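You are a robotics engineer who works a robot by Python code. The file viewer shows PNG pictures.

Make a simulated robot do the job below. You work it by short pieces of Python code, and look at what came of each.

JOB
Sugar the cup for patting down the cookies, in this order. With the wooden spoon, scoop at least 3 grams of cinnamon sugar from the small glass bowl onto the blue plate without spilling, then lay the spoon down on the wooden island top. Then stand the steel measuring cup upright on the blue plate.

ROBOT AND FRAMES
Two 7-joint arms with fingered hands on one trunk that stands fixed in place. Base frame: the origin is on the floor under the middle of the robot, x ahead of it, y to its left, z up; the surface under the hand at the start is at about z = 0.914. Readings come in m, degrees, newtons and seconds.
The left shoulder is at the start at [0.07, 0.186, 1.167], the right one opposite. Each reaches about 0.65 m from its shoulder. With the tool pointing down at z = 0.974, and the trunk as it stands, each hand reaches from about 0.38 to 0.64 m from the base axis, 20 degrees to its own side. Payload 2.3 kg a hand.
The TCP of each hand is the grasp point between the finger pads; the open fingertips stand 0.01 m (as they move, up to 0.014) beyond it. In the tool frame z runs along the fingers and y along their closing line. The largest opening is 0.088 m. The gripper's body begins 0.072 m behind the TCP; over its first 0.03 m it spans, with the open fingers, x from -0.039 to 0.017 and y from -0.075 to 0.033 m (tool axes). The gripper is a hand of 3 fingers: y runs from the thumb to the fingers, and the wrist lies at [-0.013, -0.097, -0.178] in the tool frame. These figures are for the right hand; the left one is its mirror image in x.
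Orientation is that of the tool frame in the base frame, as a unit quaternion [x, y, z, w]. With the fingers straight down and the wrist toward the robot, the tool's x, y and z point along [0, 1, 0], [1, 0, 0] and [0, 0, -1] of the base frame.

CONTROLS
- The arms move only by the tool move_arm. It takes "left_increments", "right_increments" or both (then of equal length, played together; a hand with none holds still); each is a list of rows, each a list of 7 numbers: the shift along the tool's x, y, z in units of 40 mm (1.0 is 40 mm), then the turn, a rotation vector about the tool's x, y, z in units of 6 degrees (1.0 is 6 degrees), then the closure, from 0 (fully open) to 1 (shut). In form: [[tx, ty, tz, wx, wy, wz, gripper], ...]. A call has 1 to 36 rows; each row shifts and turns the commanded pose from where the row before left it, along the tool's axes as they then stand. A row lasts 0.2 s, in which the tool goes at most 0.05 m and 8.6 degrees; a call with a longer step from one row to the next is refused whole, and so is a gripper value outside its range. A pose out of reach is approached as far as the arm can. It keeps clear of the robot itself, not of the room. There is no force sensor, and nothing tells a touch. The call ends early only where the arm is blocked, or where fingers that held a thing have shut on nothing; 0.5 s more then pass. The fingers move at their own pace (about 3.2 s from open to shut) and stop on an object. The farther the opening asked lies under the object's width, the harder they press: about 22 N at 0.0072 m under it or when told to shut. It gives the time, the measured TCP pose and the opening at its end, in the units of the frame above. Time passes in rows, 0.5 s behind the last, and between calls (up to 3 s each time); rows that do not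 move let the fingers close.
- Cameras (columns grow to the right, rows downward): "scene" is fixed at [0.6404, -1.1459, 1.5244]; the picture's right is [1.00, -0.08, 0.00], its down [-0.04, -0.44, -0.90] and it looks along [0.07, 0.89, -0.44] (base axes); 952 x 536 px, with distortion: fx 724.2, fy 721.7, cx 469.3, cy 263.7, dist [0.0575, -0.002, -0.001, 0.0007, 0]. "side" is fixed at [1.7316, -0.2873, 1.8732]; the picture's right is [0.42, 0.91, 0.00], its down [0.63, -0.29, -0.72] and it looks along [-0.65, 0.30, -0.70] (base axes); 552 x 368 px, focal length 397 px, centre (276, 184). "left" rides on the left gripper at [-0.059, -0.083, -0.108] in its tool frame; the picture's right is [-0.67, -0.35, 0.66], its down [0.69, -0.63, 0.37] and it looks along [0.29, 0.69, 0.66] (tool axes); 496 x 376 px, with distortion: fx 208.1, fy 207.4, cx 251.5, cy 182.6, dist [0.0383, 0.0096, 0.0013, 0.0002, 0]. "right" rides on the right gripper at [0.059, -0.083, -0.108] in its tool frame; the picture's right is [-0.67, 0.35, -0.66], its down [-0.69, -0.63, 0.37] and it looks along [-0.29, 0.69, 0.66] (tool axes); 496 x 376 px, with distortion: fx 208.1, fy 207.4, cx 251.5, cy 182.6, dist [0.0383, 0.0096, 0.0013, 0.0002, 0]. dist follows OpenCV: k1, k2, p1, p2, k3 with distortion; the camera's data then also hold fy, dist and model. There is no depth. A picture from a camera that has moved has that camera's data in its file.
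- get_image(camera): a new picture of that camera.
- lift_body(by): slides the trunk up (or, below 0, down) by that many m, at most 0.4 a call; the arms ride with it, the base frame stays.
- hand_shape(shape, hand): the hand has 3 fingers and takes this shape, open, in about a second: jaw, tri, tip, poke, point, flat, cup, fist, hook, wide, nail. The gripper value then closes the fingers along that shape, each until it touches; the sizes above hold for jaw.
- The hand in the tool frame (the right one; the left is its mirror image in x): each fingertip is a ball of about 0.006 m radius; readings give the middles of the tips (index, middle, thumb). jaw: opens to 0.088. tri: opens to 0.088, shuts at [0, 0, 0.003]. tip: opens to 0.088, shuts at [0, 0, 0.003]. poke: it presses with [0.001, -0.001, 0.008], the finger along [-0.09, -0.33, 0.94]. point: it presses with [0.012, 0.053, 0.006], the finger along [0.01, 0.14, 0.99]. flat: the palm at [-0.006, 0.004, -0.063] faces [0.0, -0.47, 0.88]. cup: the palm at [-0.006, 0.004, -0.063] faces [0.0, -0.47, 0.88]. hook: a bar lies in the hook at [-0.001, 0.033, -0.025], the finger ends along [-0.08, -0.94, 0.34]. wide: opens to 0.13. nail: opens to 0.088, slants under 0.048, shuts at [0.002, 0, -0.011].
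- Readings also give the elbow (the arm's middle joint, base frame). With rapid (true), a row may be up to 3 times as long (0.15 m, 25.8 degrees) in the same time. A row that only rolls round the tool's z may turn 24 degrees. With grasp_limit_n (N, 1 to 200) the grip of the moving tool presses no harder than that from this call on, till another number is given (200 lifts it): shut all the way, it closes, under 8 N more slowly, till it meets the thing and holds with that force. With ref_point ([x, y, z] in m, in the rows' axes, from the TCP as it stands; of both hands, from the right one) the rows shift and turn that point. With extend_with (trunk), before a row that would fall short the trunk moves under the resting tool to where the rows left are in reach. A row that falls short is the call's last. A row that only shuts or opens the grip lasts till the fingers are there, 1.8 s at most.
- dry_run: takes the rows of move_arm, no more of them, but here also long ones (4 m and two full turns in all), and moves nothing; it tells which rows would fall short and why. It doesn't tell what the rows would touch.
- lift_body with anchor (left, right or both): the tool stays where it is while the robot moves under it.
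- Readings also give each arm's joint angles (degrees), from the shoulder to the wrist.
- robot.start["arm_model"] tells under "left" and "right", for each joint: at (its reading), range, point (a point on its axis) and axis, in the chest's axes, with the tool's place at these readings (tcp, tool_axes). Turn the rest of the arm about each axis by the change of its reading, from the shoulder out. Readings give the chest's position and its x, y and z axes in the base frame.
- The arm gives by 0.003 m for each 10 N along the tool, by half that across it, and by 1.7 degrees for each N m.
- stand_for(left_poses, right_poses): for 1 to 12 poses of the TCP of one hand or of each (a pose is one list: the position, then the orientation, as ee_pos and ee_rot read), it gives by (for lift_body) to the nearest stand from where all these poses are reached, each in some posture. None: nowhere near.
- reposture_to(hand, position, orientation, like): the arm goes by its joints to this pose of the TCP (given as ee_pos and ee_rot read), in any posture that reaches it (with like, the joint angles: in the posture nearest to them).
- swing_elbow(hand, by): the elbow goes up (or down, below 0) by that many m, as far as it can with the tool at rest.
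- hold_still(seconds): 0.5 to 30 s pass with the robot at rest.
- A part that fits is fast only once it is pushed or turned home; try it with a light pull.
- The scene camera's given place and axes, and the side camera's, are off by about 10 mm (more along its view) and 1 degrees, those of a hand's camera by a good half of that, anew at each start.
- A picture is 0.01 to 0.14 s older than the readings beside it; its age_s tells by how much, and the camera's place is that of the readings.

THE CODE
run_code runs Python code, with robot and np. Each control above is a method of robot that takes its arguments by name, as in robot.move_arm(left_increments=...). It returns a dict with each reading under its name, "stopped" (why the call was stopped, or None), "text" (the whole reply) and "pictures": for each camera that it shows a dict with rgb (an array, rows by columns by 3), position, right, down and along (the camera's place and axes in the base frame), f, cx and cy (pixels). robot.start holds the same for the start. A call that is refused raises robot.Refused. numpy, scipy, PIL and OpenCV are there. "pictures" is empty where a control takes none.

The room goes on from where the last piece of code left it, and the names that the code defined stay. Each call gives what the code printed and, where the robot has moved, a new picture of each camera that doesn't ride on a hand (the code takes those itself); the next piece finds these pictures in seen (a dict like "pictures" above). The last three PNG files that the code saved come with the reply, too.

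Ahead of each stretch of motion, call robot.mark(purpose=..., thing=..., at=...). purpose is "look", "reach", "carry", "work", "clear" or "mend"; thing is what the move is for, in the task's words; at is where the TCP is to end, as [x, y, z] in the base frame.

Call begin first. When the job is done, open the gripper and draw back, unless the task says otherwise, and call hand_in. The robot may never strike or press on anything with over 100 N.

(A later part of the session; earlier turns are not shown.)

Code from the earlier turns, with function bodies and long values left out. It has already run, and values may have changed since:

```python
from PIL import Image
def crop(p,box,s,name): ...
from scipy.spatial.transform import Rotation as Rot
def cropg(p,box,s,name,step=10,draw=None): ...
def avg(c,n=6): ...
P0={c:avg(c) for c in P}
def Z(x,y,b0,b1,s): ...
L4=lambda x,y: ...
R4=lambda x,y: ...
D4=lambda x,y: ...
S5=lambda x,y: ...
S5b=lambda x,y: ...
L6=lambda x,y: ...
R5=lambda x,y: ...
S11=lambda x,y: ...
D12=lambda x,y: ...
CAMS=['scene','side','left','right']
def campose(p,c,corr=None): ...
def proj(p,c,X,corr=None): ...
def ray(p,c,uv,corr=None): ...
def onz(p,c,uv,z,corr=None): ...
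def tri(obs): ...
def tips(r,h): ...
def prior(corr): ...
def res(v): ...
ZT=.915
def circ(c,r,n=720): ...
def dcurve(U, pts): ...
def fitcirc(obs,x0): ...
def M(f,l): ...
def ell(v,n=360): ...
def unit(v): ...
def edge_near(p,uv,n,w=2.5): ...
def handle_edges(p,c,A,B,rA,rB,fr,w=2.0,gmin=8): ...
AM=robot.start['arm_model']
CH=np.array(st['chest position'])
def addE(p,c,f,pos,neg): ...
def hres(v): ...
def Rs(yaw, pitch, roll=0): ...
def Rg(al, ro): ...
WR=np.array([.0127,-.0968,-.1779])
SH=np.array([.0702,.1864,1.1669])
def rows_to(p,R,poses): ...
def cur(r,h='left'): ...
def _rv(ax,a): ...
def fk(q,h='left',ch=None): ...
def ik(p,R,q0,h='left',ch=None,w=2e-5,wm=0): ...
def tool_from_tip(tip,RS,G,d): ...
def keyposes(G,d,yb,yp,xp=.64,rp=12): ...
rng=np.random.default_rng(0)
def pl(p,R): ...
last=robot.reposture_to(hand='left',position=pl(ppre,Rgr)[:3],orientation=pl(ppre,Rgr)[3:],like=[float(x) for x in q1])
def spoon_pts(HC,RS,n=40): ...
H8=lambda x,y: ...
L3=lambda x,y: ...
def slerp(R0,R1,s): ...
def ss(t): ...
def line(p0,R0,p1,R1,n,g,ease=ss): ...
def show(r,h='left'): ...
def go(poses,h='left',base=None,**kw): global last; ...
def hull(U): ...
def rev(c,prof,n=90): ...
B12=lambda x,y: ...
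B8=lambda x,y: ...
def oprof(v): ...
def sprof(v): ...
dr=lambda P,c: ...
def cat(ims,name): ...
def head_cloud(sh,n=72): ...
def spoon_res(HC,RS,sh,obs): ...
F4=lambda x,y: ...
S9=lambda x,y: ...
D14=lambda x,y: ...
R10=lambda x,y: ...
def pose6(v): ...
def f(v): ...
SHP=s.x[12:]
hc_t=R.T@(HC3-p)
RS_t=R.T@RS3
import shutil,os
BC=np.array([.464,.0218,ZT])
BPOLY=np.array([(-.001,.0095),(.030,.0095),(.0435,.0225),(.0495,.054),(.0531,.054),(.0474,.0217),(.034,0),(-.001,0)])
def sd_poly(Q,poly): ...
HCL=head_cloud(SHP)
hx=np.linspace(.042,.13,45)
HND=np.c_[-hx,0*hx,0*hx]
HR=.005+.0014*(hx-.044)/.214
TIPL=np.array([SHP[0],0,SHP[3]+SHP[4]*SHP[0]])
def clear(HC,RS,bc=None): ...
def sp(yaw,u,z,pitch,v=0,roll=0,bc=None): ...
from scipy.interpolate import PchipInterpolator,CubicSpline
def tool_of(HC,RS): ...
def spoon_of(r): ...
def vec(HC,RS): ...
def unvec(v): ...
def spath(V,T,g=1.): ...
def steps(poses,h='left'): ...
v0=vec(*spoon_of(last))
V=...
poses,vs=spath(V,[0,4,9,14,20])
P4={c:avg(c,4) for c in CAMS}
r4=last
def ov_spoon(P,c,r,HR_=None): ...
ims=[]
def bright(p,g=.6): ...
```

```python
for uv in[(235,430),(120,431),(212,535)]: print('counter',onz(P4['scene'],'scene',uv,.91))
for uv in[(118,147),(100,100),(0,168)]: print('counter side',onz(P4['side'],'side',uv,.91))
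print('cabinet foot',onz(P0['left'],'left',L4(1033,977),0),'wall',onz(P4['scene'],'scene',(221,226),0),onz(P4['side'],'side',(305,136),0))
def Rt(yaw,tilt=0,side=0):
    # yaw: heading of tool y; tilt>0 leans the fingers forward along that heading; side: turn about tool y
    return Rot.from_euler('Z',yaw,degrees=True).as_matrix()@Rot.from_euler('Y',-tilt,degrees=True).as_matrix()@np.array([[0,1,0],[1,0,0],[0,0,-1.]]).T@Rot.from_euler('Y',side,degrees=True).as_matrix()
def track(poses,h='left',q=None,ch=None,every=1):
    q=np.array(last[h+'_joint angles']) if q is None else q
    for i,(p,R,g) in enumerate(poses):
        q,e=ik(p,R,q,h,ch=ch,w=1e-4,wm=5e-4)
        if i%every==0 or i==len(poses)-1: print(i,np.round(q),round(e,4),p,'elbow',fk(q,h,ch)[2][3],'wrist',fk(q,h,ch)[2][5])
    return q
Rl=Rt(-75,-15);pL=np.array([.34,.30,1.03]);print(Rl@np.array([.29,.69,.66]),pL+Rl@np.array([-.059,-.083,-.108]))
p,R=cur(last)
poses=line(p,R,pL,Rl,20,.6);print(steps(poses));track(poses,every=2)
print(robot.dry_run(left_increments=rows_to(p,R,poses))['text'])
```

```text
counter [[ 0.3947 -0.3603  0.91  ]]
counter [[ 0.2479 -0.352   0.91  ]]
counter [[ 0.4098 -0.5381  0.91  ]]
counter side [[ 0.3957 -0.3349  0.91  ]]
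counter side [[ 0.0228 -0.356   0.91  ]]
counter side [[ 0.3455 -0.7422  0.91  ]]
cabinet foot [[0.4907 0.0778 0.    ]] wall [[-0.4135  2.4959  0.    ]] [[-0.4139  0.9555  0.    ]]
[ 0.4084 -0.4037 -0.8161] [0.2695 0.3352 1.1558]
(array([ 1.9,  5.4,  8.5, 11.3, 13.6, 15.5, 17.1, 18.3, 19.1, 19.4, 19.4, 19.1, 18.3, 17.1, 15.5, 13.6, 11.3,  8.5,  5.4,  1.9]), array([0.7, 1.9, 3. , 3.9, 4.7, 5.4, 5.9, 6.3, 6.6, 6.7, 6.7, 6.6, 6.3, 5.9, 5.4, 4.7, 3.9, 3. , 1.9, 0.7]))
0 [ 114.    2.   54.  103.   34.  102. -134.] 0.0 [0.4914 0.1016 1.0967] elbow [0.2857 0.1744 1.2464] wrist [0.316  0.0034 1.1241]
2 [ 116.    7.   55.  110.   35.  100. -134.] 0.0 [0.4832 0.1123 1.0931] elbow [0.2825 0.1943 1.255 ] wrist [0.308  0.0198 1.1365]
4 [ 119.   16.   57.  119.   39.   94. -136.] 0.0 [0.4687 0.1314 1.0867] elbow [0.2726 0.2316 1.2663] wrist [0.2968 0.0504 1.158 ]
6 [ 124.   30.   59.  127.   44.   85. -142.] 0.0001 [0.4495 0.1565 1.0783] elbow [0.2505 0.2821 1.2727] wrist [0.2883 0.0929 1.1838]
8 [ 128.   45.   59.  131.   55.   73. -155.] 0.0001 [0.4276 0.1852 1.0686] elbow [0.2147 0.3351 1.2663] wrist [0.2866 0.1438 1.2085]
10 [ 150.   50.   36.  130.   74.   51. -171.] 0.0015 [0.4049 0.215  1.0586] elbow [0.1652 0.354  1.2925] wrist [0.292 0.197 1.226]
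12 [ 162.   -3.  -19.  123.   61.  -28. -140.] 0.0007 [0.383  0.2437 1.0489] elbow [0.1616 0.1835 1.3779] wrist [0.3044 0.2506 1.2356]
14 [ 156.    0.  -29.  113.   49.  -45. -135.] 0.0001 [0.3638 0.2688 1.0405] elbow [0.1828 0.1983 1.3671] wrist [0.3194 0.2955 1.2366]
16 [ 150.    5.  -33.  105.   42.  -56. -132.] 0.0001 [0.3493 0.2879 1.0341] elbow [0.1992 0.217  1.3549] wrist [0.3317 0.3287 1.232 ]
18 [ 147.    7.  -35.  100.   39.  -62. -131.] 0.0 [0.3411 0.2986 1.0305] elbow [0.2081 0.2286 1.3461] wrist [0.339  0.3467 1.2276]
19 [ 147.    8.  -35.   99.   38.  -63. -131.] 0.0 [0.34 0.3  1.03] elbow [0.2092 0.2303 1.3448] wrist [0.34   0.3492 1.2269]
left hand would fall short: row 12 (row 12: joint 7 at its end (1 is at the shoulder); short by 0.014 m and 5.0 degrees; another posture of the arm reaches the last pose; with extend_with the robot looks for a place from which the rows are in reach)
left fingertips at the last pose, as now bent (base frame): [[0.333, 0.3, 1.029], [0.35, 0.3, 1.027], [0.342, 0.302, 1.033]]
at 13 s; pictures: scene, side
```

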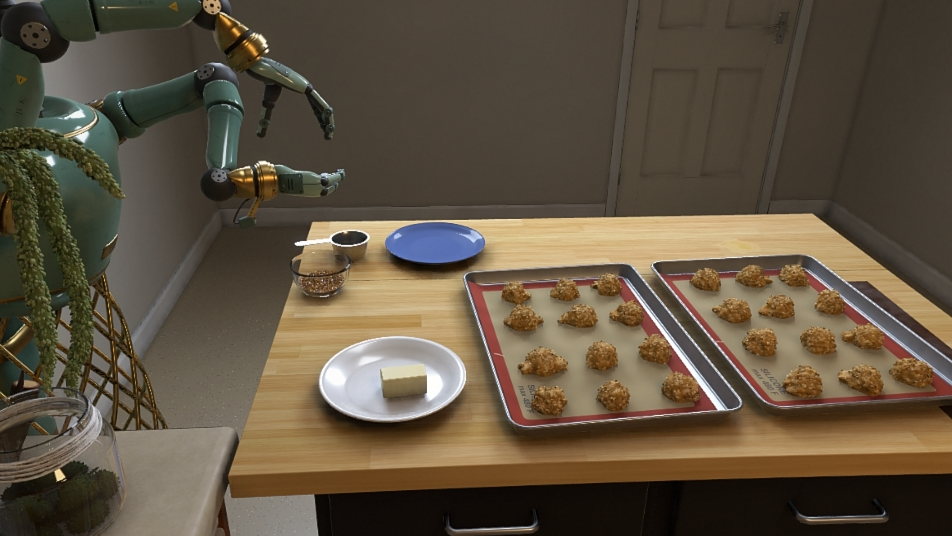

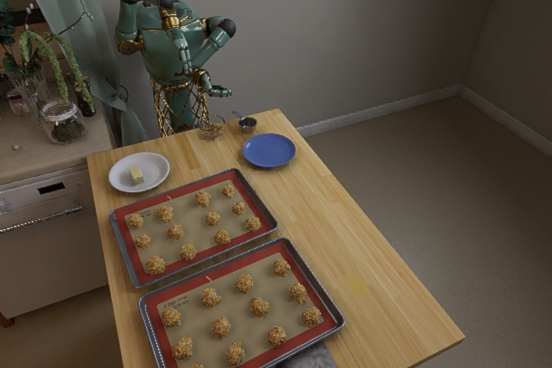

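```python
Rl=Rt(5,-22);pL=np.array([.30,.30,1.0]);print(Rl@np.array([.29,.69,.66]),pL+Rl@np.array([-.059,-.083,-.108]))
p,R=cur(last)
poses=line(p,R,pL,Rl,17,.6);print(steps(poses));track(poses,every=3)
robot.mark(purpose='look',thing='wooden spoon',at=[float(x) for x in pL])
go(poses)
P5={c:avg(c,4) for c in CAMS};r5=last
cropg(P5['left'],(0,0,496,376),3,'a.png',20)
cropg(P5['right'],(0,0,496,376),2,'b.png',20)
```

```text
[ 0.3657  0.3231 -0.8704] [0.2688 0.238  1.1312]
(array([ 2.9,  8.3, 13. , 16.9, 20.2, 22.7, 24.5, 25.6, 25.9, 25.6, 24.5, 22.7, 20.2, 16.9, 13. ,  8.3,  2.9]), array([1. , 2.8, 4.3, 5.6, 6.7, 7.6, 8.1, 8.5, 8.6, 8.5, 8.1, 7.6, 6.7, 5.6, 4.3, 2.8, 1. ]))
0 [ 113.    2.   54.  103.   34.  103. -133.] 0.0 [0.4906 0.1022 1.0962] elbow [0.2859 0.1739 1.2456] wrist [0.3162 0.0023 1.124 ]
3 [ 114.    9.   60.  111.   41.  105. -128.] 0.0 [0.4655 0.1282 1.0836] elbow [0.2841 0.2041 1.2495] wrist [0.3053 0.0202 1.1454]
6 [ 115.   27.   68.  122.   53.  105. -120.] 0.0 [0.4215 0.1739 1.0613] elbow [0.2685 0.2696 1.2485] wrist [0.2941 0.07   1.1803]
9 [ 116.   52.   73.  131.   66.   97. -119.] 0.0001 [0.371  0.2263 1.0359] elbow [0.2158 0.3531 1.2295] wrist [0.2882 0.1546 1.2066]
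12 [ 116.   77.   74.  131.   77.   89. -129.] 0.0001 [0.327  0.272  1.0136] elbow [0.1393 0.4041 1.1938] wrist [0.2823 0.2478 1.2101]
15 [ 116.   89.   74.  126.   85.   86. -138.] 0.0 [0.3019 0.298  1.001 ] elbow [0.0963 0.4148 1.1724] wrist [0.2764 0.306  1.2021]
16 [ 116.   90.   74.  126.   86.   86. -139.] 0.0 [0.3 0.3 1. ] elbow [0.0933 0.4152 1.1709] wrist [0.2758 0.3106 1.2012]
stopped None t 17.4 [0.2989, 0.3017, 1.0001] [0.666, 0.722, -0.139, -0.13] gap 0.0337 [[-0.0053, 0.0231, 0.0036], [0.01, 0.0237, 0.0036], [-0.0005, -0.0239, 0.0033]] [134.2, 91.2, 56.3, 127.2, 85.5, 87.4, -139.1] [0.0043, 0.0035, 1.1676]
err mm [-1.1  1.7  0.1] deg [-0.0701  0.289   0.3231]
at 17 s; pictures: scene, side, a.png, b.png
```

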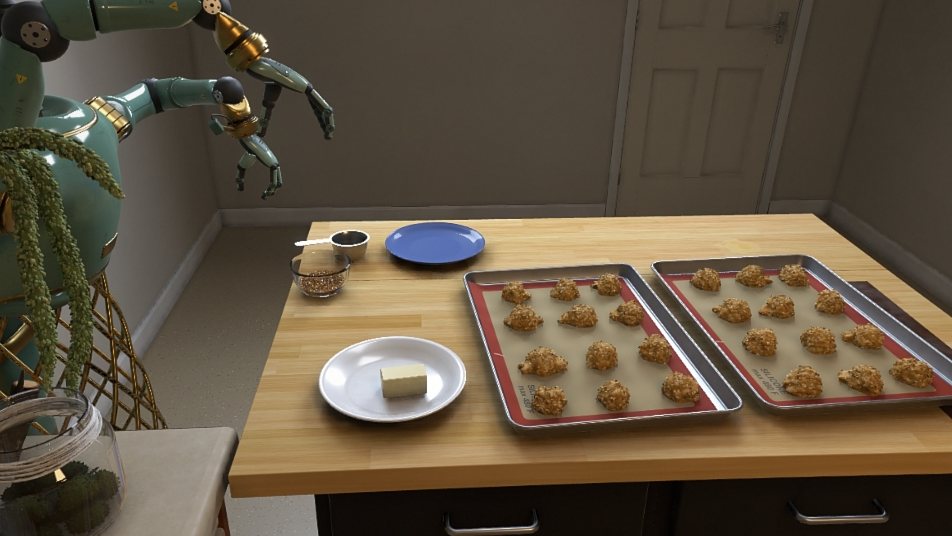

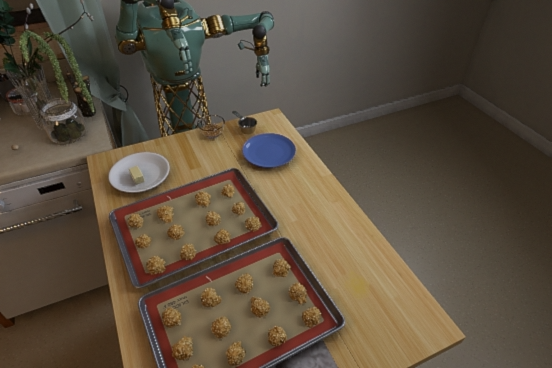

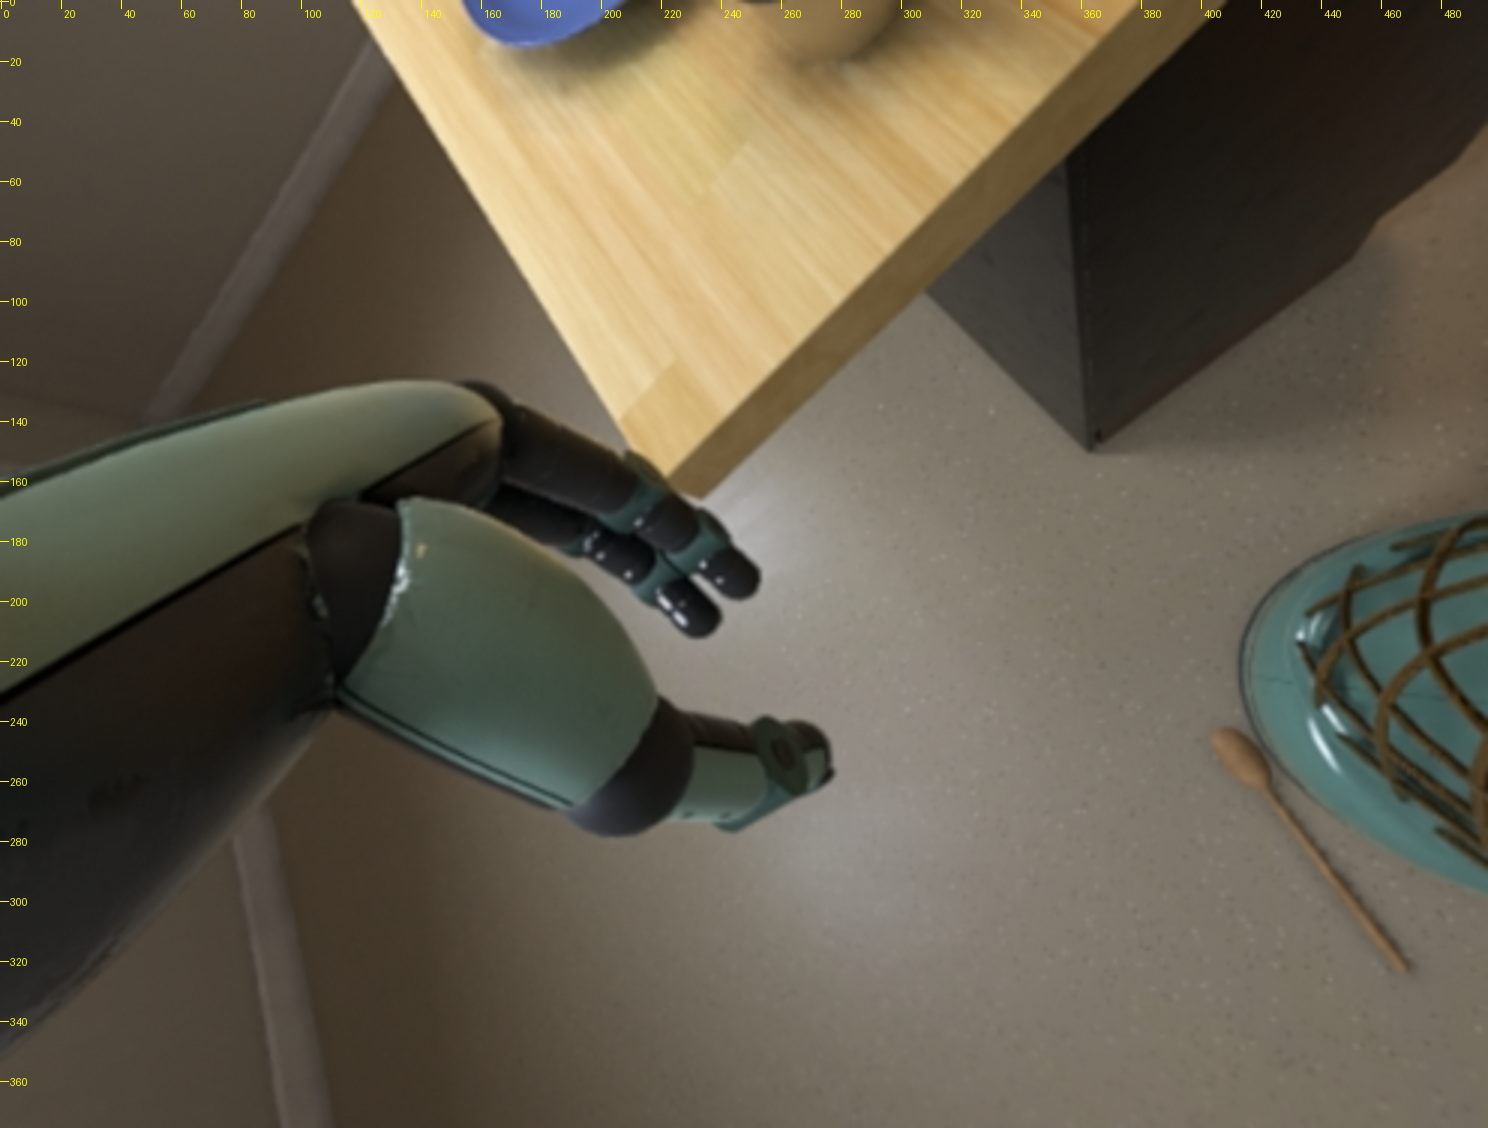

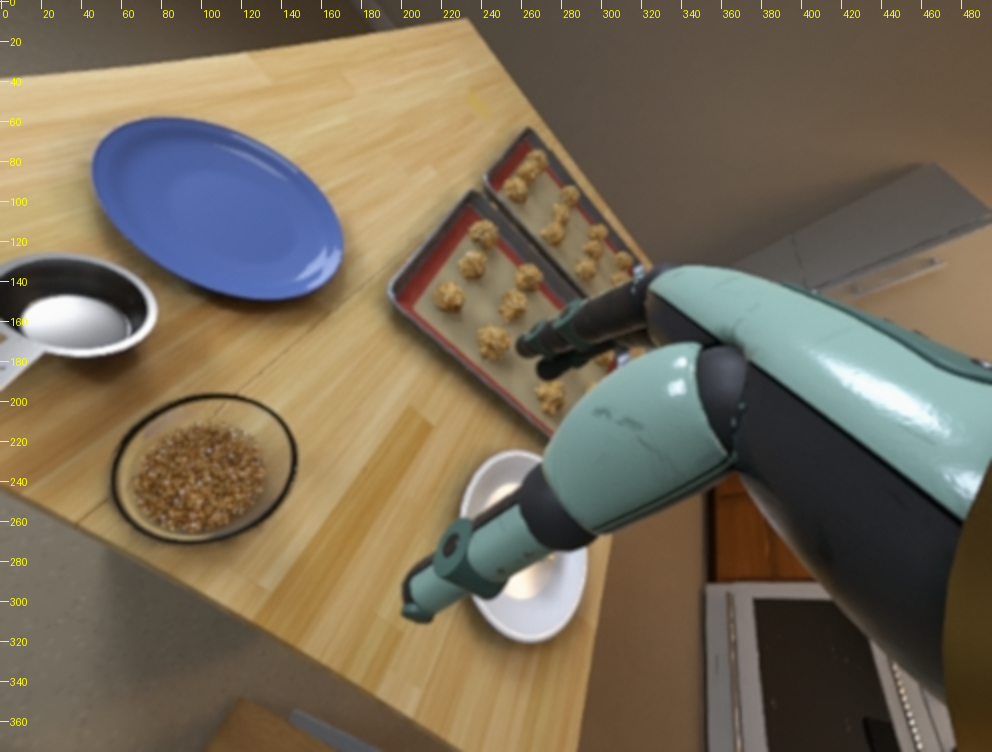

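```python
pp=P5['left']
for nm,uv in dict(tip=(1216,730),neck=(1267,790),end=(1408,970)).items(): print(nm,onz(pp,'left',L3(*uv),.007))
base_uv=M(L3,[(1480,512),(1400,523),(1330,550),(1270,595),(1240,660),(1250,725),(1290,778),(1350,828),(1420,868),(1480,892)])
for z in(0,.05,.1): X=onz(pp,'left',base_uv,z);print(z,np.hypot(X[:,0],X[:,1]),X[[0,3,5,7,9],:2].ravel())
print('cab',onz(pp,'left',L3(1090,452),0))
cropg(pp,(390,160,496,340),7,'a.png',10)
```

```text
tip [[0.0763 0.2252 0.007 ]]
neck [[-0.0099  0.2301  0.007 ]]
end [[-0.2206  0.2546  0.007 ]]
0 [0.2216 0.2102 0.1983 0.1932 0.194  0.1985 0.1991 0.2066 0.2183 0.2278] [ 0.1507 -0.1625  0.1852  0.0549  0.0617  0.1887 -0.083   0.1892 -0.1806  0.1388]
0.05 [0.2125 0.2063 0.1998 0.1991 0.2013 0.2038 0.2008 0.2031 0.2096 0.2154] [ 0.1558 -0.1445  0.1888  0.0632  0.0708  0.1911 -0.0675  0.1916 -0.1608  0.1434]
0.1 [0.2047 0.2036 0.2021 0.2053 0.2087 0.2093 0.2032 0.2008 0.2023 0.2043] [ 0.161  -0.1265  0.1924  0.0716  0.0799  0.1934 -0.0519  0.1939 -0.1409  0.148 ]
cab [[0.4917 0.0816 0.    ]]
at 17 s; pictures: a.png
```

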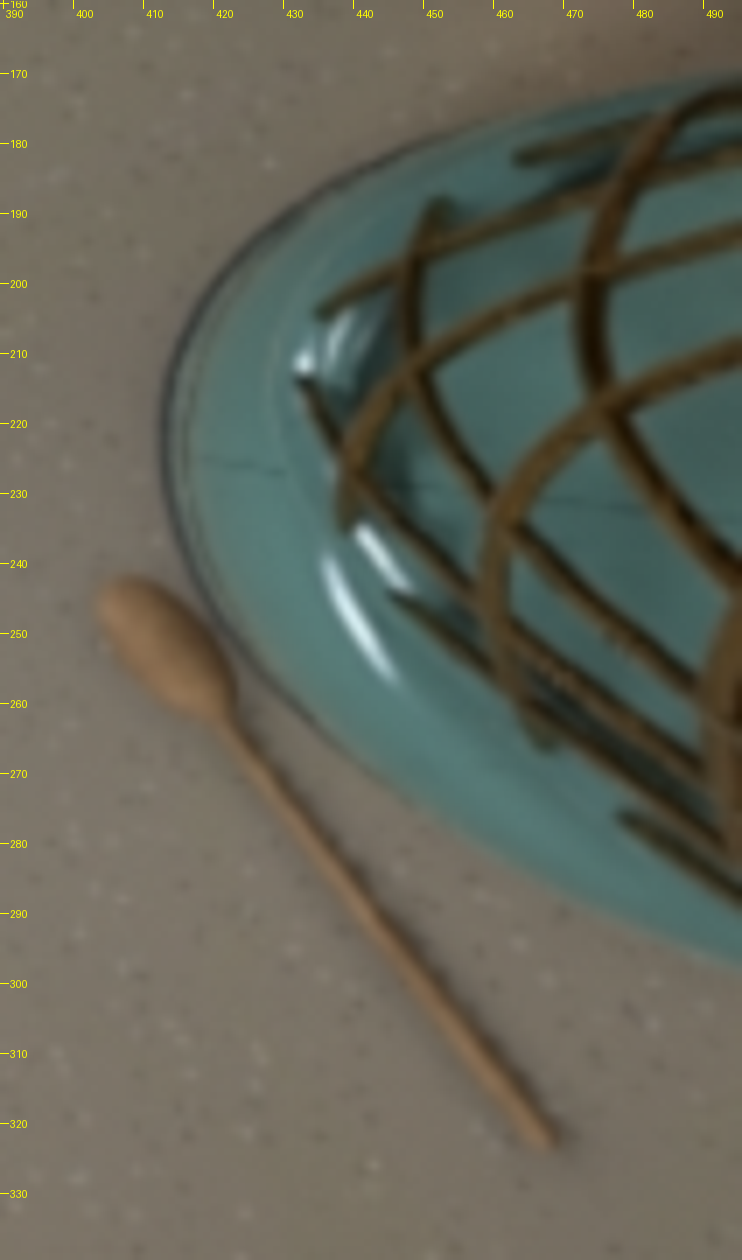

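```python
tipF=np.array([.0763,.2235,.006]);endF=np.array([-.2206,.2546,.006]);eF=unit(tipF-endF);HCF=tipF-.043*eF;yF=np.degrees(np.arctan2(eF[1],eF[0]));print(yF,HCF)
for dd in(.08,.095,.11,.13,.16,.2):
    for yaw in(yF-90,yF+90):
        R=Rt(yaw);p=HCF-dd*eF;p[2]=.009
        print(dd,round(yaw),p,robot.stand_for(left_poses=[pl(p,R),pl(p+[0,0,.06],R)])['text'])
R=Rt(yF-90);p=HCF-.095*eF;p[2]=.009
for dz in(-.64,-.68,-.72):
    ch=CH+[0,0,dz];sol=[]
    for k in range(25):
        rg=np.array(AM['left']['range']);q,e=ik(p,R,rng.uniform(rg[:,0],rg[:,1]),ch=ch,w=1e-6,wm=1e-3)
        if e<2e-3 and not any(np.abs(q-s_).max()<15 for s_ in sol): sol.append(q);print(dz,np.round(q),fk(q,ch=ch)[2][3])
```

```text
-5.979872342522851 [0.0335 0.228  0.006 ]
0.08 -96 [-0.046   0.2363  0.009 ] by: None
0.08 84 [-0.046   0.2363  0.009 ] by: None
0.095 -96 [-0.0609  0.2379  0.009 ] by: None
0.095 84 [-0.0609  0.2379  0.009 ] by: None
0.11 -96 [-0.0759  0.2394  0.009 ] by: None
0.11 84 [-0.0759  0.2394  0.009 ] by: None
0.13 -96 [-0.0958  0.2415  0.009 ] by: -0.7
0.13 84 [-0.0958  0.2415  0.009 ] by: None
0.16 -96 [-0.1256  0.2446  0.009 ] by: -0.7
0.16 84 [-0.1256  0.2446  0.009 ] by: None
0.2 -96 [-0.1654  0.2488  0.009 ] by: -0.7
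0.2 84 [-0.1654  0.2488  0.009 ] by: None
-0.64 [ 15.  42.  26.  71. -96.  48. -65.] [0.0956 0.3333 0.3519]
-0.64 [ -3.  54.  66.  71.  51. -31. 126.] [0.0518 0.3601 0.3774]
-0.64 [   7.   50.   46.   71. -112.   38.  -61.] [0.074  0.351  0.3664]
-0.64 [ 130.  137.  -27.   71.  -58.  -33. -166.] [-0.0504  0.3347  0.399 ]
-0.64 [ -47.   47.  144.   71.  -47.  -30. -171.] [-0.0389  0.3434  0.3991]
-0.64 [131. 136. -31.  71. 126.  32.  12.] [-0.0459  0.3383  0.3991]
-0.64 [ 16.  42.  24.  71.  86. -49. 115.] [0.0976 0.331  0.3503]
-0.64 [ 19.  30.   4.  71. 103. -62. 116.] [0.1142 0.2981 0.3308]
-0.64 [ 19.  27.  -0.  71. -74.  65. -63.] [0.1157 0.2909 0.3272]
-0.64 [-41.  51. 132.  71. 149.  26.  -1.] [-0.0228  0.3524  0.3978]
-0.64 [155. 124. -78.  71.  11. -24. 151.] [0.0126 0.3628 0.391 ]
-0.68 [   7.   62.   52.   87. -113.   31.  -70.] [0.071  0.38   0.3629]
-0.68 [ 26.  42.  10.  87. -85.  56. -76.] [0.1254 0.3372 0.3223]
-0.68 [  1.  64.  61.  87.  60. -28. 113.] [0.061 0.383 0.368]
-0.68 [ -24.  -17.  -95.   87. -162. -106.  171.] [-0.0184  0.1426  0.2793]
-0.68 [148. 115. -73.  87.  18. -18. 142.] [0.0151 0.3854 0.3857]
-0.68 [ 14.  58.  39.  87.  75. -37. 106.] [0.086  0.3737 0.3544]
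-0.68 [118. 129. -23.  87. 122.  27.  20.] [-0.0532  0.3585  0.3972]
-0.68 [ 157.  114.  -85.   87. -148.   20.  -48.] [0.0272 0.3864 0.3818]
-0.68 [ 26.  27.  -8.  87. -70.  72. -72.] [0.1401 0.2916 0.2948]
-0.68 [ -42.  -11. -121.   87.   41.   97.    9.] [-0.0731  0.1623  0.3086]
-0.72 [ 33.  50.   7. 100. -86.  54. -85.] [0.1323 0.3608 0.3105]
-0.72 [ 145.  105.  -75.  100. -141.   17.  -58.] [0.0284 0.4013 0.3766]
-0.72 [ 27.  63.  24. 100.  83. -40.  96.] [0.1029 0.3856 0.3367]
-0.72 [136. 106. -64. 100.  28. -15. 131.] [0.0195 0.4005 0.3799]
-0.72 [ -51.  -11. -125.  100.   50.  100.   16.] [-0.0992  0.1596  0.2936]
-0.72 [103. 125. -13. 100. 119.  24.  24.] [-0.0554  0.3719  0.395 ]
-0.72 [ 17.  69.  40. 100.  74. -32.  99.] [0.0814 0.3951 0.3511]
-0.72 [   3.   73.   59.  100. -115.   26.  -77.] [0.0627 0.3997 0.3614]
-0.72 [ 103.  124.  -13.  100.  -60.  -23. -156.] [-0.0539  0.3729  0.3949]
-0.72 [ -58.   -6. -134.  100. -122.  -92. -158.] [-0.1163  0.1803  0.3124]
at 17 s; pictures: scene, side
```

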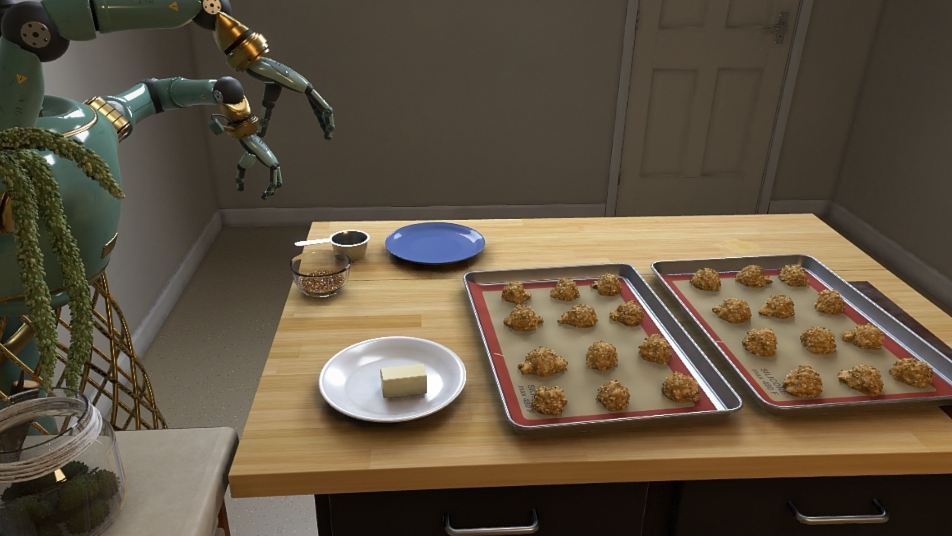

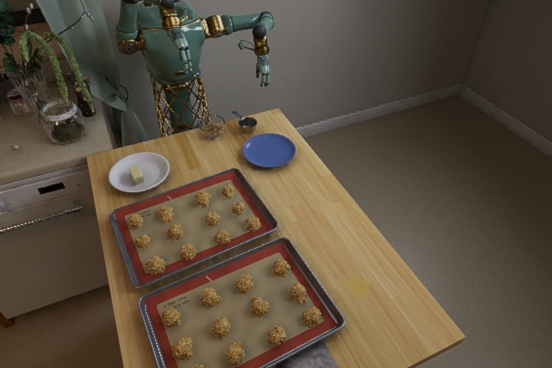

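```python
# where the reach check allows a floor grasp
for x in(.0,-.06,-.12):
    for y in np.arange(.22,.30,.005):
        t=robot.stand_for(left_poses=[pl(np.array([x,y,.009]),Rt(yF-90))])['text']
        if 'None' not in t: print(x,round(y,3),round(np.hypot(x,y),3),t);break
def jpath(q0,q1,h,n=7,ch=None):
    cam=np.array([-.059 if h=='left' else .059,-.083,-.108])
    for s_ in np.linspace(0,1,n):
        p,R,pts=fk(q0+(q1-q0)*s_,h,ch);print('  ',round(s_,2),'tcp',p,'wrist',pts[5],'elbow',pts[3],'cam',p+R@cam)
pT=np.array([.285,-.07,1.07]);RT=Rt(0,-28)
qT,e=ik(pT,RT,np.array([165,-10,21,112,-14,-45,28.]),'right',w=1e-4);print(qT,e)
jpath(np.array(last['right_joint angles']),qT,'right',5)
pS=np.array([-.07,.27,.009+.7+.14]);RSd=Rt(yF-90)
qS,e=ik(pS,RSd,np.array([30,60,10,120,-86,54,-95.]),w=1e-4);print(qS,e)
jpath(np.array(last['left_joint angles']),qS,'left',11)
```

```text
0.0 0.26 0.26 by: -0.7
-0.06 0.25 0.257 by: -0.7
-0.12 0.225 0.255 by: -0.7
[169.       1.2719  29.2879 120.3553 -15.5203 -43.7178  38.788 ] 0.0002837531256832218
   0.0 tcp [ 0.4489 -0.0413  1.2193] wrist [ 0.3519 -0.0542  1.3971] elbow [ 0.1579 -0.1377  1.374 ] cam [0.3659 0.0176 1.3273]
   0.25 tcp [ 0.4197 -0.0475  1.1758] wrist [ 0.3458 -0.0615  1.3643] elbow [ 0.1522 -0.148   1.3784] cam [0.3516 0.0109 1.294 ]
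   0.5 tcp [ 0.3818 -0.0534  1.1357] wrist [ 0.3319 -0.0682  1.3318] elbow [ 0.1462 -0.1584  1.3822] cam [0.3291 0.0046 1.2617]
   0.75 tcp [ 0.3365 -0.0604  1.1001] wrist [ 0.3108 -0.0749  1.3009] elbow [ 0.14   -0.1688  1.3853] cam [ 0.2991 -0.0024  1.2315]
   1.0 tcp [ 0.2852 -0.07    1.0699] wrist [ 0.2833 -0.0826  1.2725] elbow [ 0.1335 -0.1793  1.3879] cam [ 0.2627 -0.011   1.2043]
[ 52.3871  53.1305 -31.7625 121.4696 -94.8686  73.7261 -95.9621] 0.0002997295126631013
   0.0 tcp [0.2954 0.2993 1.0015] wrist [0.2702 0.3093 1.2026] elbow [0.0895 0.4156 1.1678] cam [0.2632 0.237  1.1324]
   0.1 tcp [0.2896 0.3438 0.9489] wrist [0.2796 0.3006 1.1468] elbow [0.1016 0.4142 1.1705] cam [0.269  0.2486 1.0608]
   0.2 tcp [0.2763 0.3849 0.909 ] wrist [0.2719 0.2942 1.0904] elbow [0.1139 0.4121 1.1697] cam [0.2546 0.2659 0.995 ]
   0.3 tcp [0.2617 0.4163 0.8797] wrist [0.2482 0.2909 1.0387] elbow [0.1259 0.4095 1.1656] cam [0.225  0.2859 0.9404]
   0.4 tcp [0.2476 0.4328 0.8556] wrist [0.2109 0.2911 0.9961] elbow [0.1368 0.4063 1.1585] cam [0.1853 0.3054 0.8994]
   0.5 tcp [0.2303 0.4318 0.8319] wrist [0.164  0.2951 0.9664] elbow [0.1462 0.4027 1.1487] cam [0.139  0.3219 0.8722]
   0.6 tcp [0.2027 0.4133 0.8074] wrist [0.1121 0.303  0.9515] elbow [0.1537 0.3985 1.1367] cam [0.0882 0.3339 0.8584]
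   0.7 tcp [0.1578 0.3811 0.787 ] wrist [0.0605 0.3144 0.9521] elbow [0.159  0.3939 1.1228] cam [0.0339 0.3415 0.8585]
   0.8 tcp [0.093  0.3413 0.7803] wrist [0.0141 0.329  0.9668] elbow [0.1618 0.3887 1.1073] cam [-0.022   0.3464  0.874 ]
   0.9 tcp [0.0128 0.3017 0.7982] wrist [-0.023   0.3461  0.9929] elbow [0.162  0.383  1.0908] cam [-0.0755  0.3512  0.9068]
   1.0 tcp [-0.0702  0.2699  0.8488] wrist [-0.0476  0.3649  1.0267] elbow [0.1593 0.3767 1.0735] cam [-0.1203  0.3586  0.9568]
at 17 s; pictures: scene, side
```

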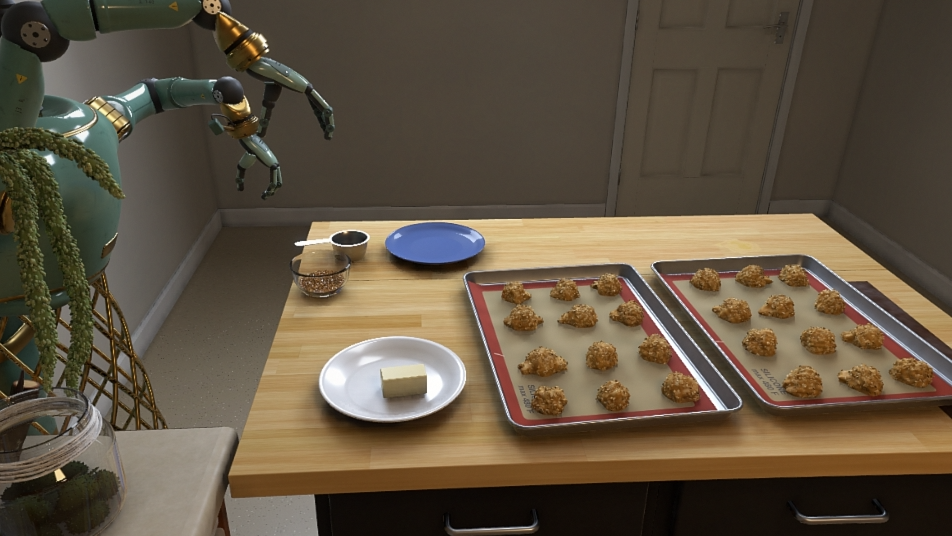

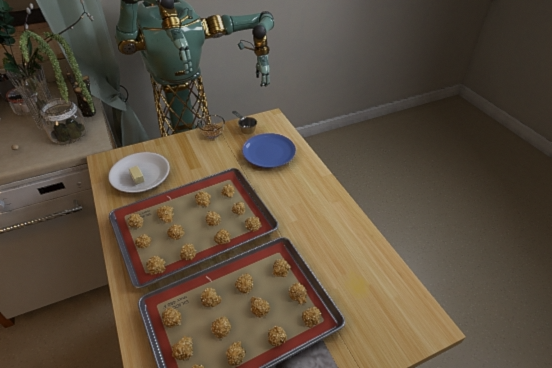

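```python
def repo(h,p,R,q):
    global last
    a=pl(p,R);last=robot.reposture_to(hand=h,position=a[:3],orientation=a[3:],like=[float(x) for x in q]);show(last,h);print('elbow',last[h+'_elbow'])
robot.mark(purpose='mend',thing='wooden spoon',at=[float(x) for x in pT])
qT,e=ik(pT,RT,np.array([160,5,35,120,-15,-44,42.]),'right',w=1e-4,wm=1e-3);print(qT,e,fk(qT,'right')[2][3])
repo('right',pT,RT,qT)
robot.mark(purpose='mend',thing='wooden spoon',at=[-.07,.27,.15])
qS,e=ik(pS,RSd,np.array([45,70,-10,120,-100,60,-100.]),w=1e-4);print(qS,e)
repo('left',pS,RSd,qS)
print(last['text'])
P6={c:avg(c,2) for c in CAMS};r6=last
cat([cropg(P6['left'],(0,0,496,376),2,None,20),cropg(P6['right'],(0,0,496,376),2,None,20)],'a.png')
```

```text
[167.6589   3.7184  31.2043 120.4404 -19.989  -44.5884  42.9552] 3.915467331655792e-05 [ 0.1383 -0.1885  1.3865]
stopped None t 20.0 [0.2845, -0.0688, 1.0701] [0.687, 0.686, -0.17, -0.17] gap 0.0877 [[0.0048, 0.0494, 0.0015], [-0.0091, 0.05, 0.0028], [-0.0002, -0.0489, 0.0006]] [168.6, 4.4, 31.3, 121.9, -20.5, -44.0, 43.5] [0.0024, 0.0032, 1.1681]
elbow [0.1357, -0.1926, 1.3894]
[ 57.9477  58.088  -32.6077 121.4763 -98.1824  67.51   -95.1944] 0.00020190560995374734
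stopped None t 23.8 [-0.0697, 0.2715, 0.848] [0.999, -0.051, -0.001, -0.001] gap 0.0337 [[-0.0053, 0.0231, 0.0036], [0.01, 0.0237, 0.0036], [-0.0005, -0.0239, 0.0033]] [57.9, 58.6, -32.6, 122.0, -97.9, 67.3, -96.2] [0.0012, 0.0032, 1.166]
elbow [0.153, 0.3905, 1.0935]
t: 23.8
left_ee_pos: [-0.0697, 0.2715, 0.848]
left_ee_rot: [0.999, -0.051, -0.001, -0.001]
left_finger_gap: 0.0337
left_shape: jaw
left_fingertips: [[-0.0053, 0.0231, 0.0036], [0.01, 0.0237, 0.0036], [-0.0005, -0.0239, 0.0033]]
left_joint angles: [57.9, 58.6, -32.6, 122.0, -97.9, 67.3, -96.2]
left_elbow: [0.153, 0.3905, 1.0935]
right_ee_pos: [0.2848, -0.0692, 1.0702]
right_ee_rot: [0.687, 0.686, -0.17, -0.17]
right_finger_gap: 0.0877
right_shape: jaw
right_fingertips: [[0.0048, 0.0494, 0.0015], [-0.0091, 0.05, 0.0028], [-0.0002, -0.0489, 0.0006]]
right_joint angles: [168.3, 4.5, 31.2, 121.4, -20.6, -44.4, 43.4]
right_elbow: [0.1366, -0.1936, 1.3857]
trunk travel left (down, up): [-0.725, 0.115]
chest position: [0.0012, 0.0032, 1.166]
chest axes: [[1.0, 0.0, -0.0018], [0.0, 1.0, -0.0022], [0.0018, 0.0022, 1.0]]
at 24 s; pictures: scene, side, a.png
```

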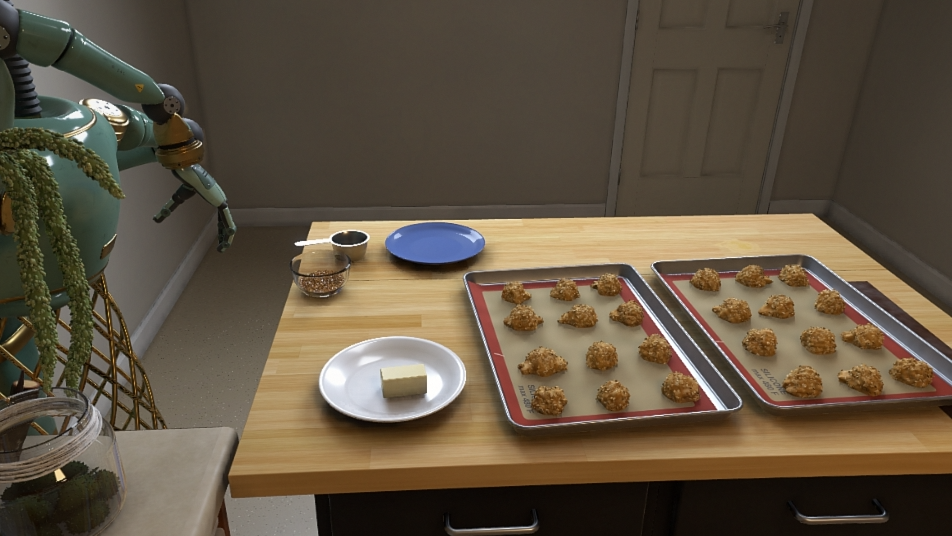

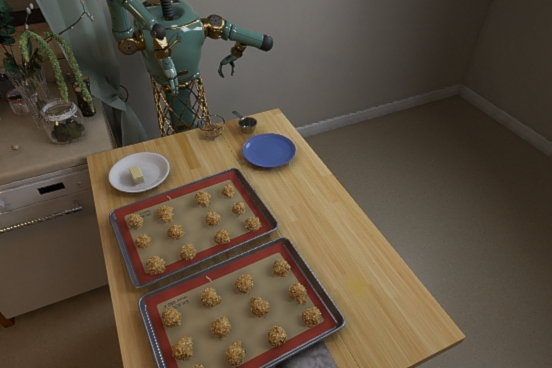

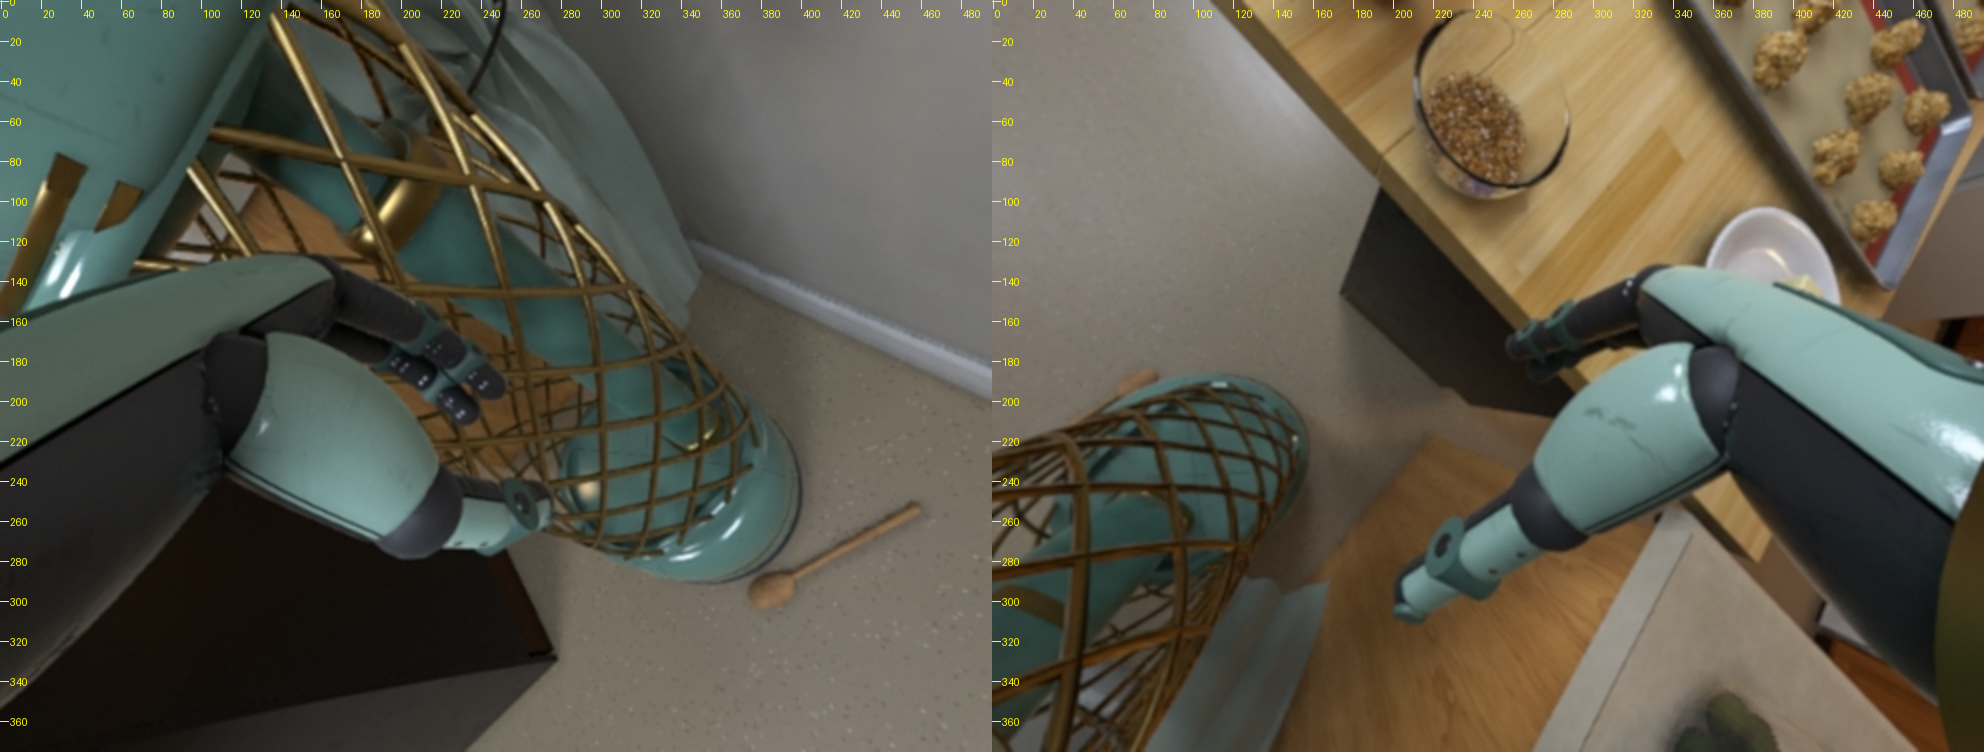

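```python
cu=np.r_[onz(P6['right'],'right',[(130,289),(168,290)],0),onz(P6['left'],'left',[(350,135),(343,160)],0)];print(cu)
assert np.hypot(cu[:,0],cu[:,1]).min()>.3
robot.mark(purpose='mend',thing='wooden spoon',at=[-.07,.27,.15])
last=robot.lift_body(by=-.35);show(last)
if last['stopped'] is None:
    P7={c:avg(c,2) for c in CAMS};r7=last
    last=robot.lift_body(by=-.35);show(last)
print(last['text'])
P8={c:avg(c,4) for c in CAMS};r8=last
cropg(P8['left'],(0,0,496,376),3,'a.png',20)
cat([cropg(P7['left'],(0,0,496,376),2,None,20),cropg(P8['right'],(0,0,496,376),2,None,20)],'b.png')
```

```text
[[-0.162  -0.2653  0.    ]
 [-0.0789 -0.4191  0.    ]
 [-0.3944 -0.3417  0.    ]
 [-0.273  -0.2695 -0.    ]]
stopped None t 28.5 [-0.0702, 0.2712, 0.4997] [0.999, -0.051, -0.001, 0.0] gap 0.0337 [[-0.0053, 0.0231, 0.0036], [0.01, 0.0237, 0.0036], [-0.0005, -0.0239, 0.0033]] [57.8, 58.4, -32.5, 121.8, -98.0, 67.4, -95.8] [0.002, 0.0016, 0.8182]
stopped None t 33.3 [-0.0707, 0.2699, 0.15] [0.999, -0.051, -0.001, 0.0] gap 0.0337 [[-0.0053, 0.0231, 0.0036], [0.01, 0.0237, 0.0036], [-0.0005, -0.0239, 0.0033]] [57.7, 58.5, -32.3, 121.6, -98.0, 67.3, -95.7] [0.0024, 0.0007, 0.4683]
t: 33.3
left_ee_pos: [-0.0707, 0.2699, 0.15]
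left_ee_rot: [0.999, -0.051, -0.001, 0.0]
left_finger_gap: 0.0337
left_shape: jaw
left_fingertips: [[-0.0053, 0.0231, 0.0036], [0.01, 0.0237, 0.0036], [-0.0005, -0.0239, 0.0033]]
left_joint angles: [57.7, 58.5, -32.3, 121.6, -98.0, 67.3, -95.7]
left_elbow: [0.1521, 0.3894, 0.3924]
right_ee_pos: [0.2834, -0.0703, 0.3707]
right_ee_rot: [0.686, 0.686, -0.171, -0.17]
right_finger_gap: 0.0877
right_shape: jaw
right_fingertips: [[0.0048, 0.0494, 0.0015], [-0.0091, 0.05, 0.0028], [-0.0002, -0.0489, 0.0006]]
right_joint angles: [168.0, 4.3, 31.3, 121.2, -20.7, -44.4, 43.5]
right_elbow: [0.1367, -0.192, 0.6862]
trunk travel left (down, up): [-0.025, 0.815]
chest position: [0.0024, 0.0007, 0.4683]
chest axes: [[1.0, 0.0, -0.0017], [0.0, 1.0, -0.0021], [0.0017, 0.0021, 1.0]]
at 33 s; pictures: scene, side, a.png, b.png
```

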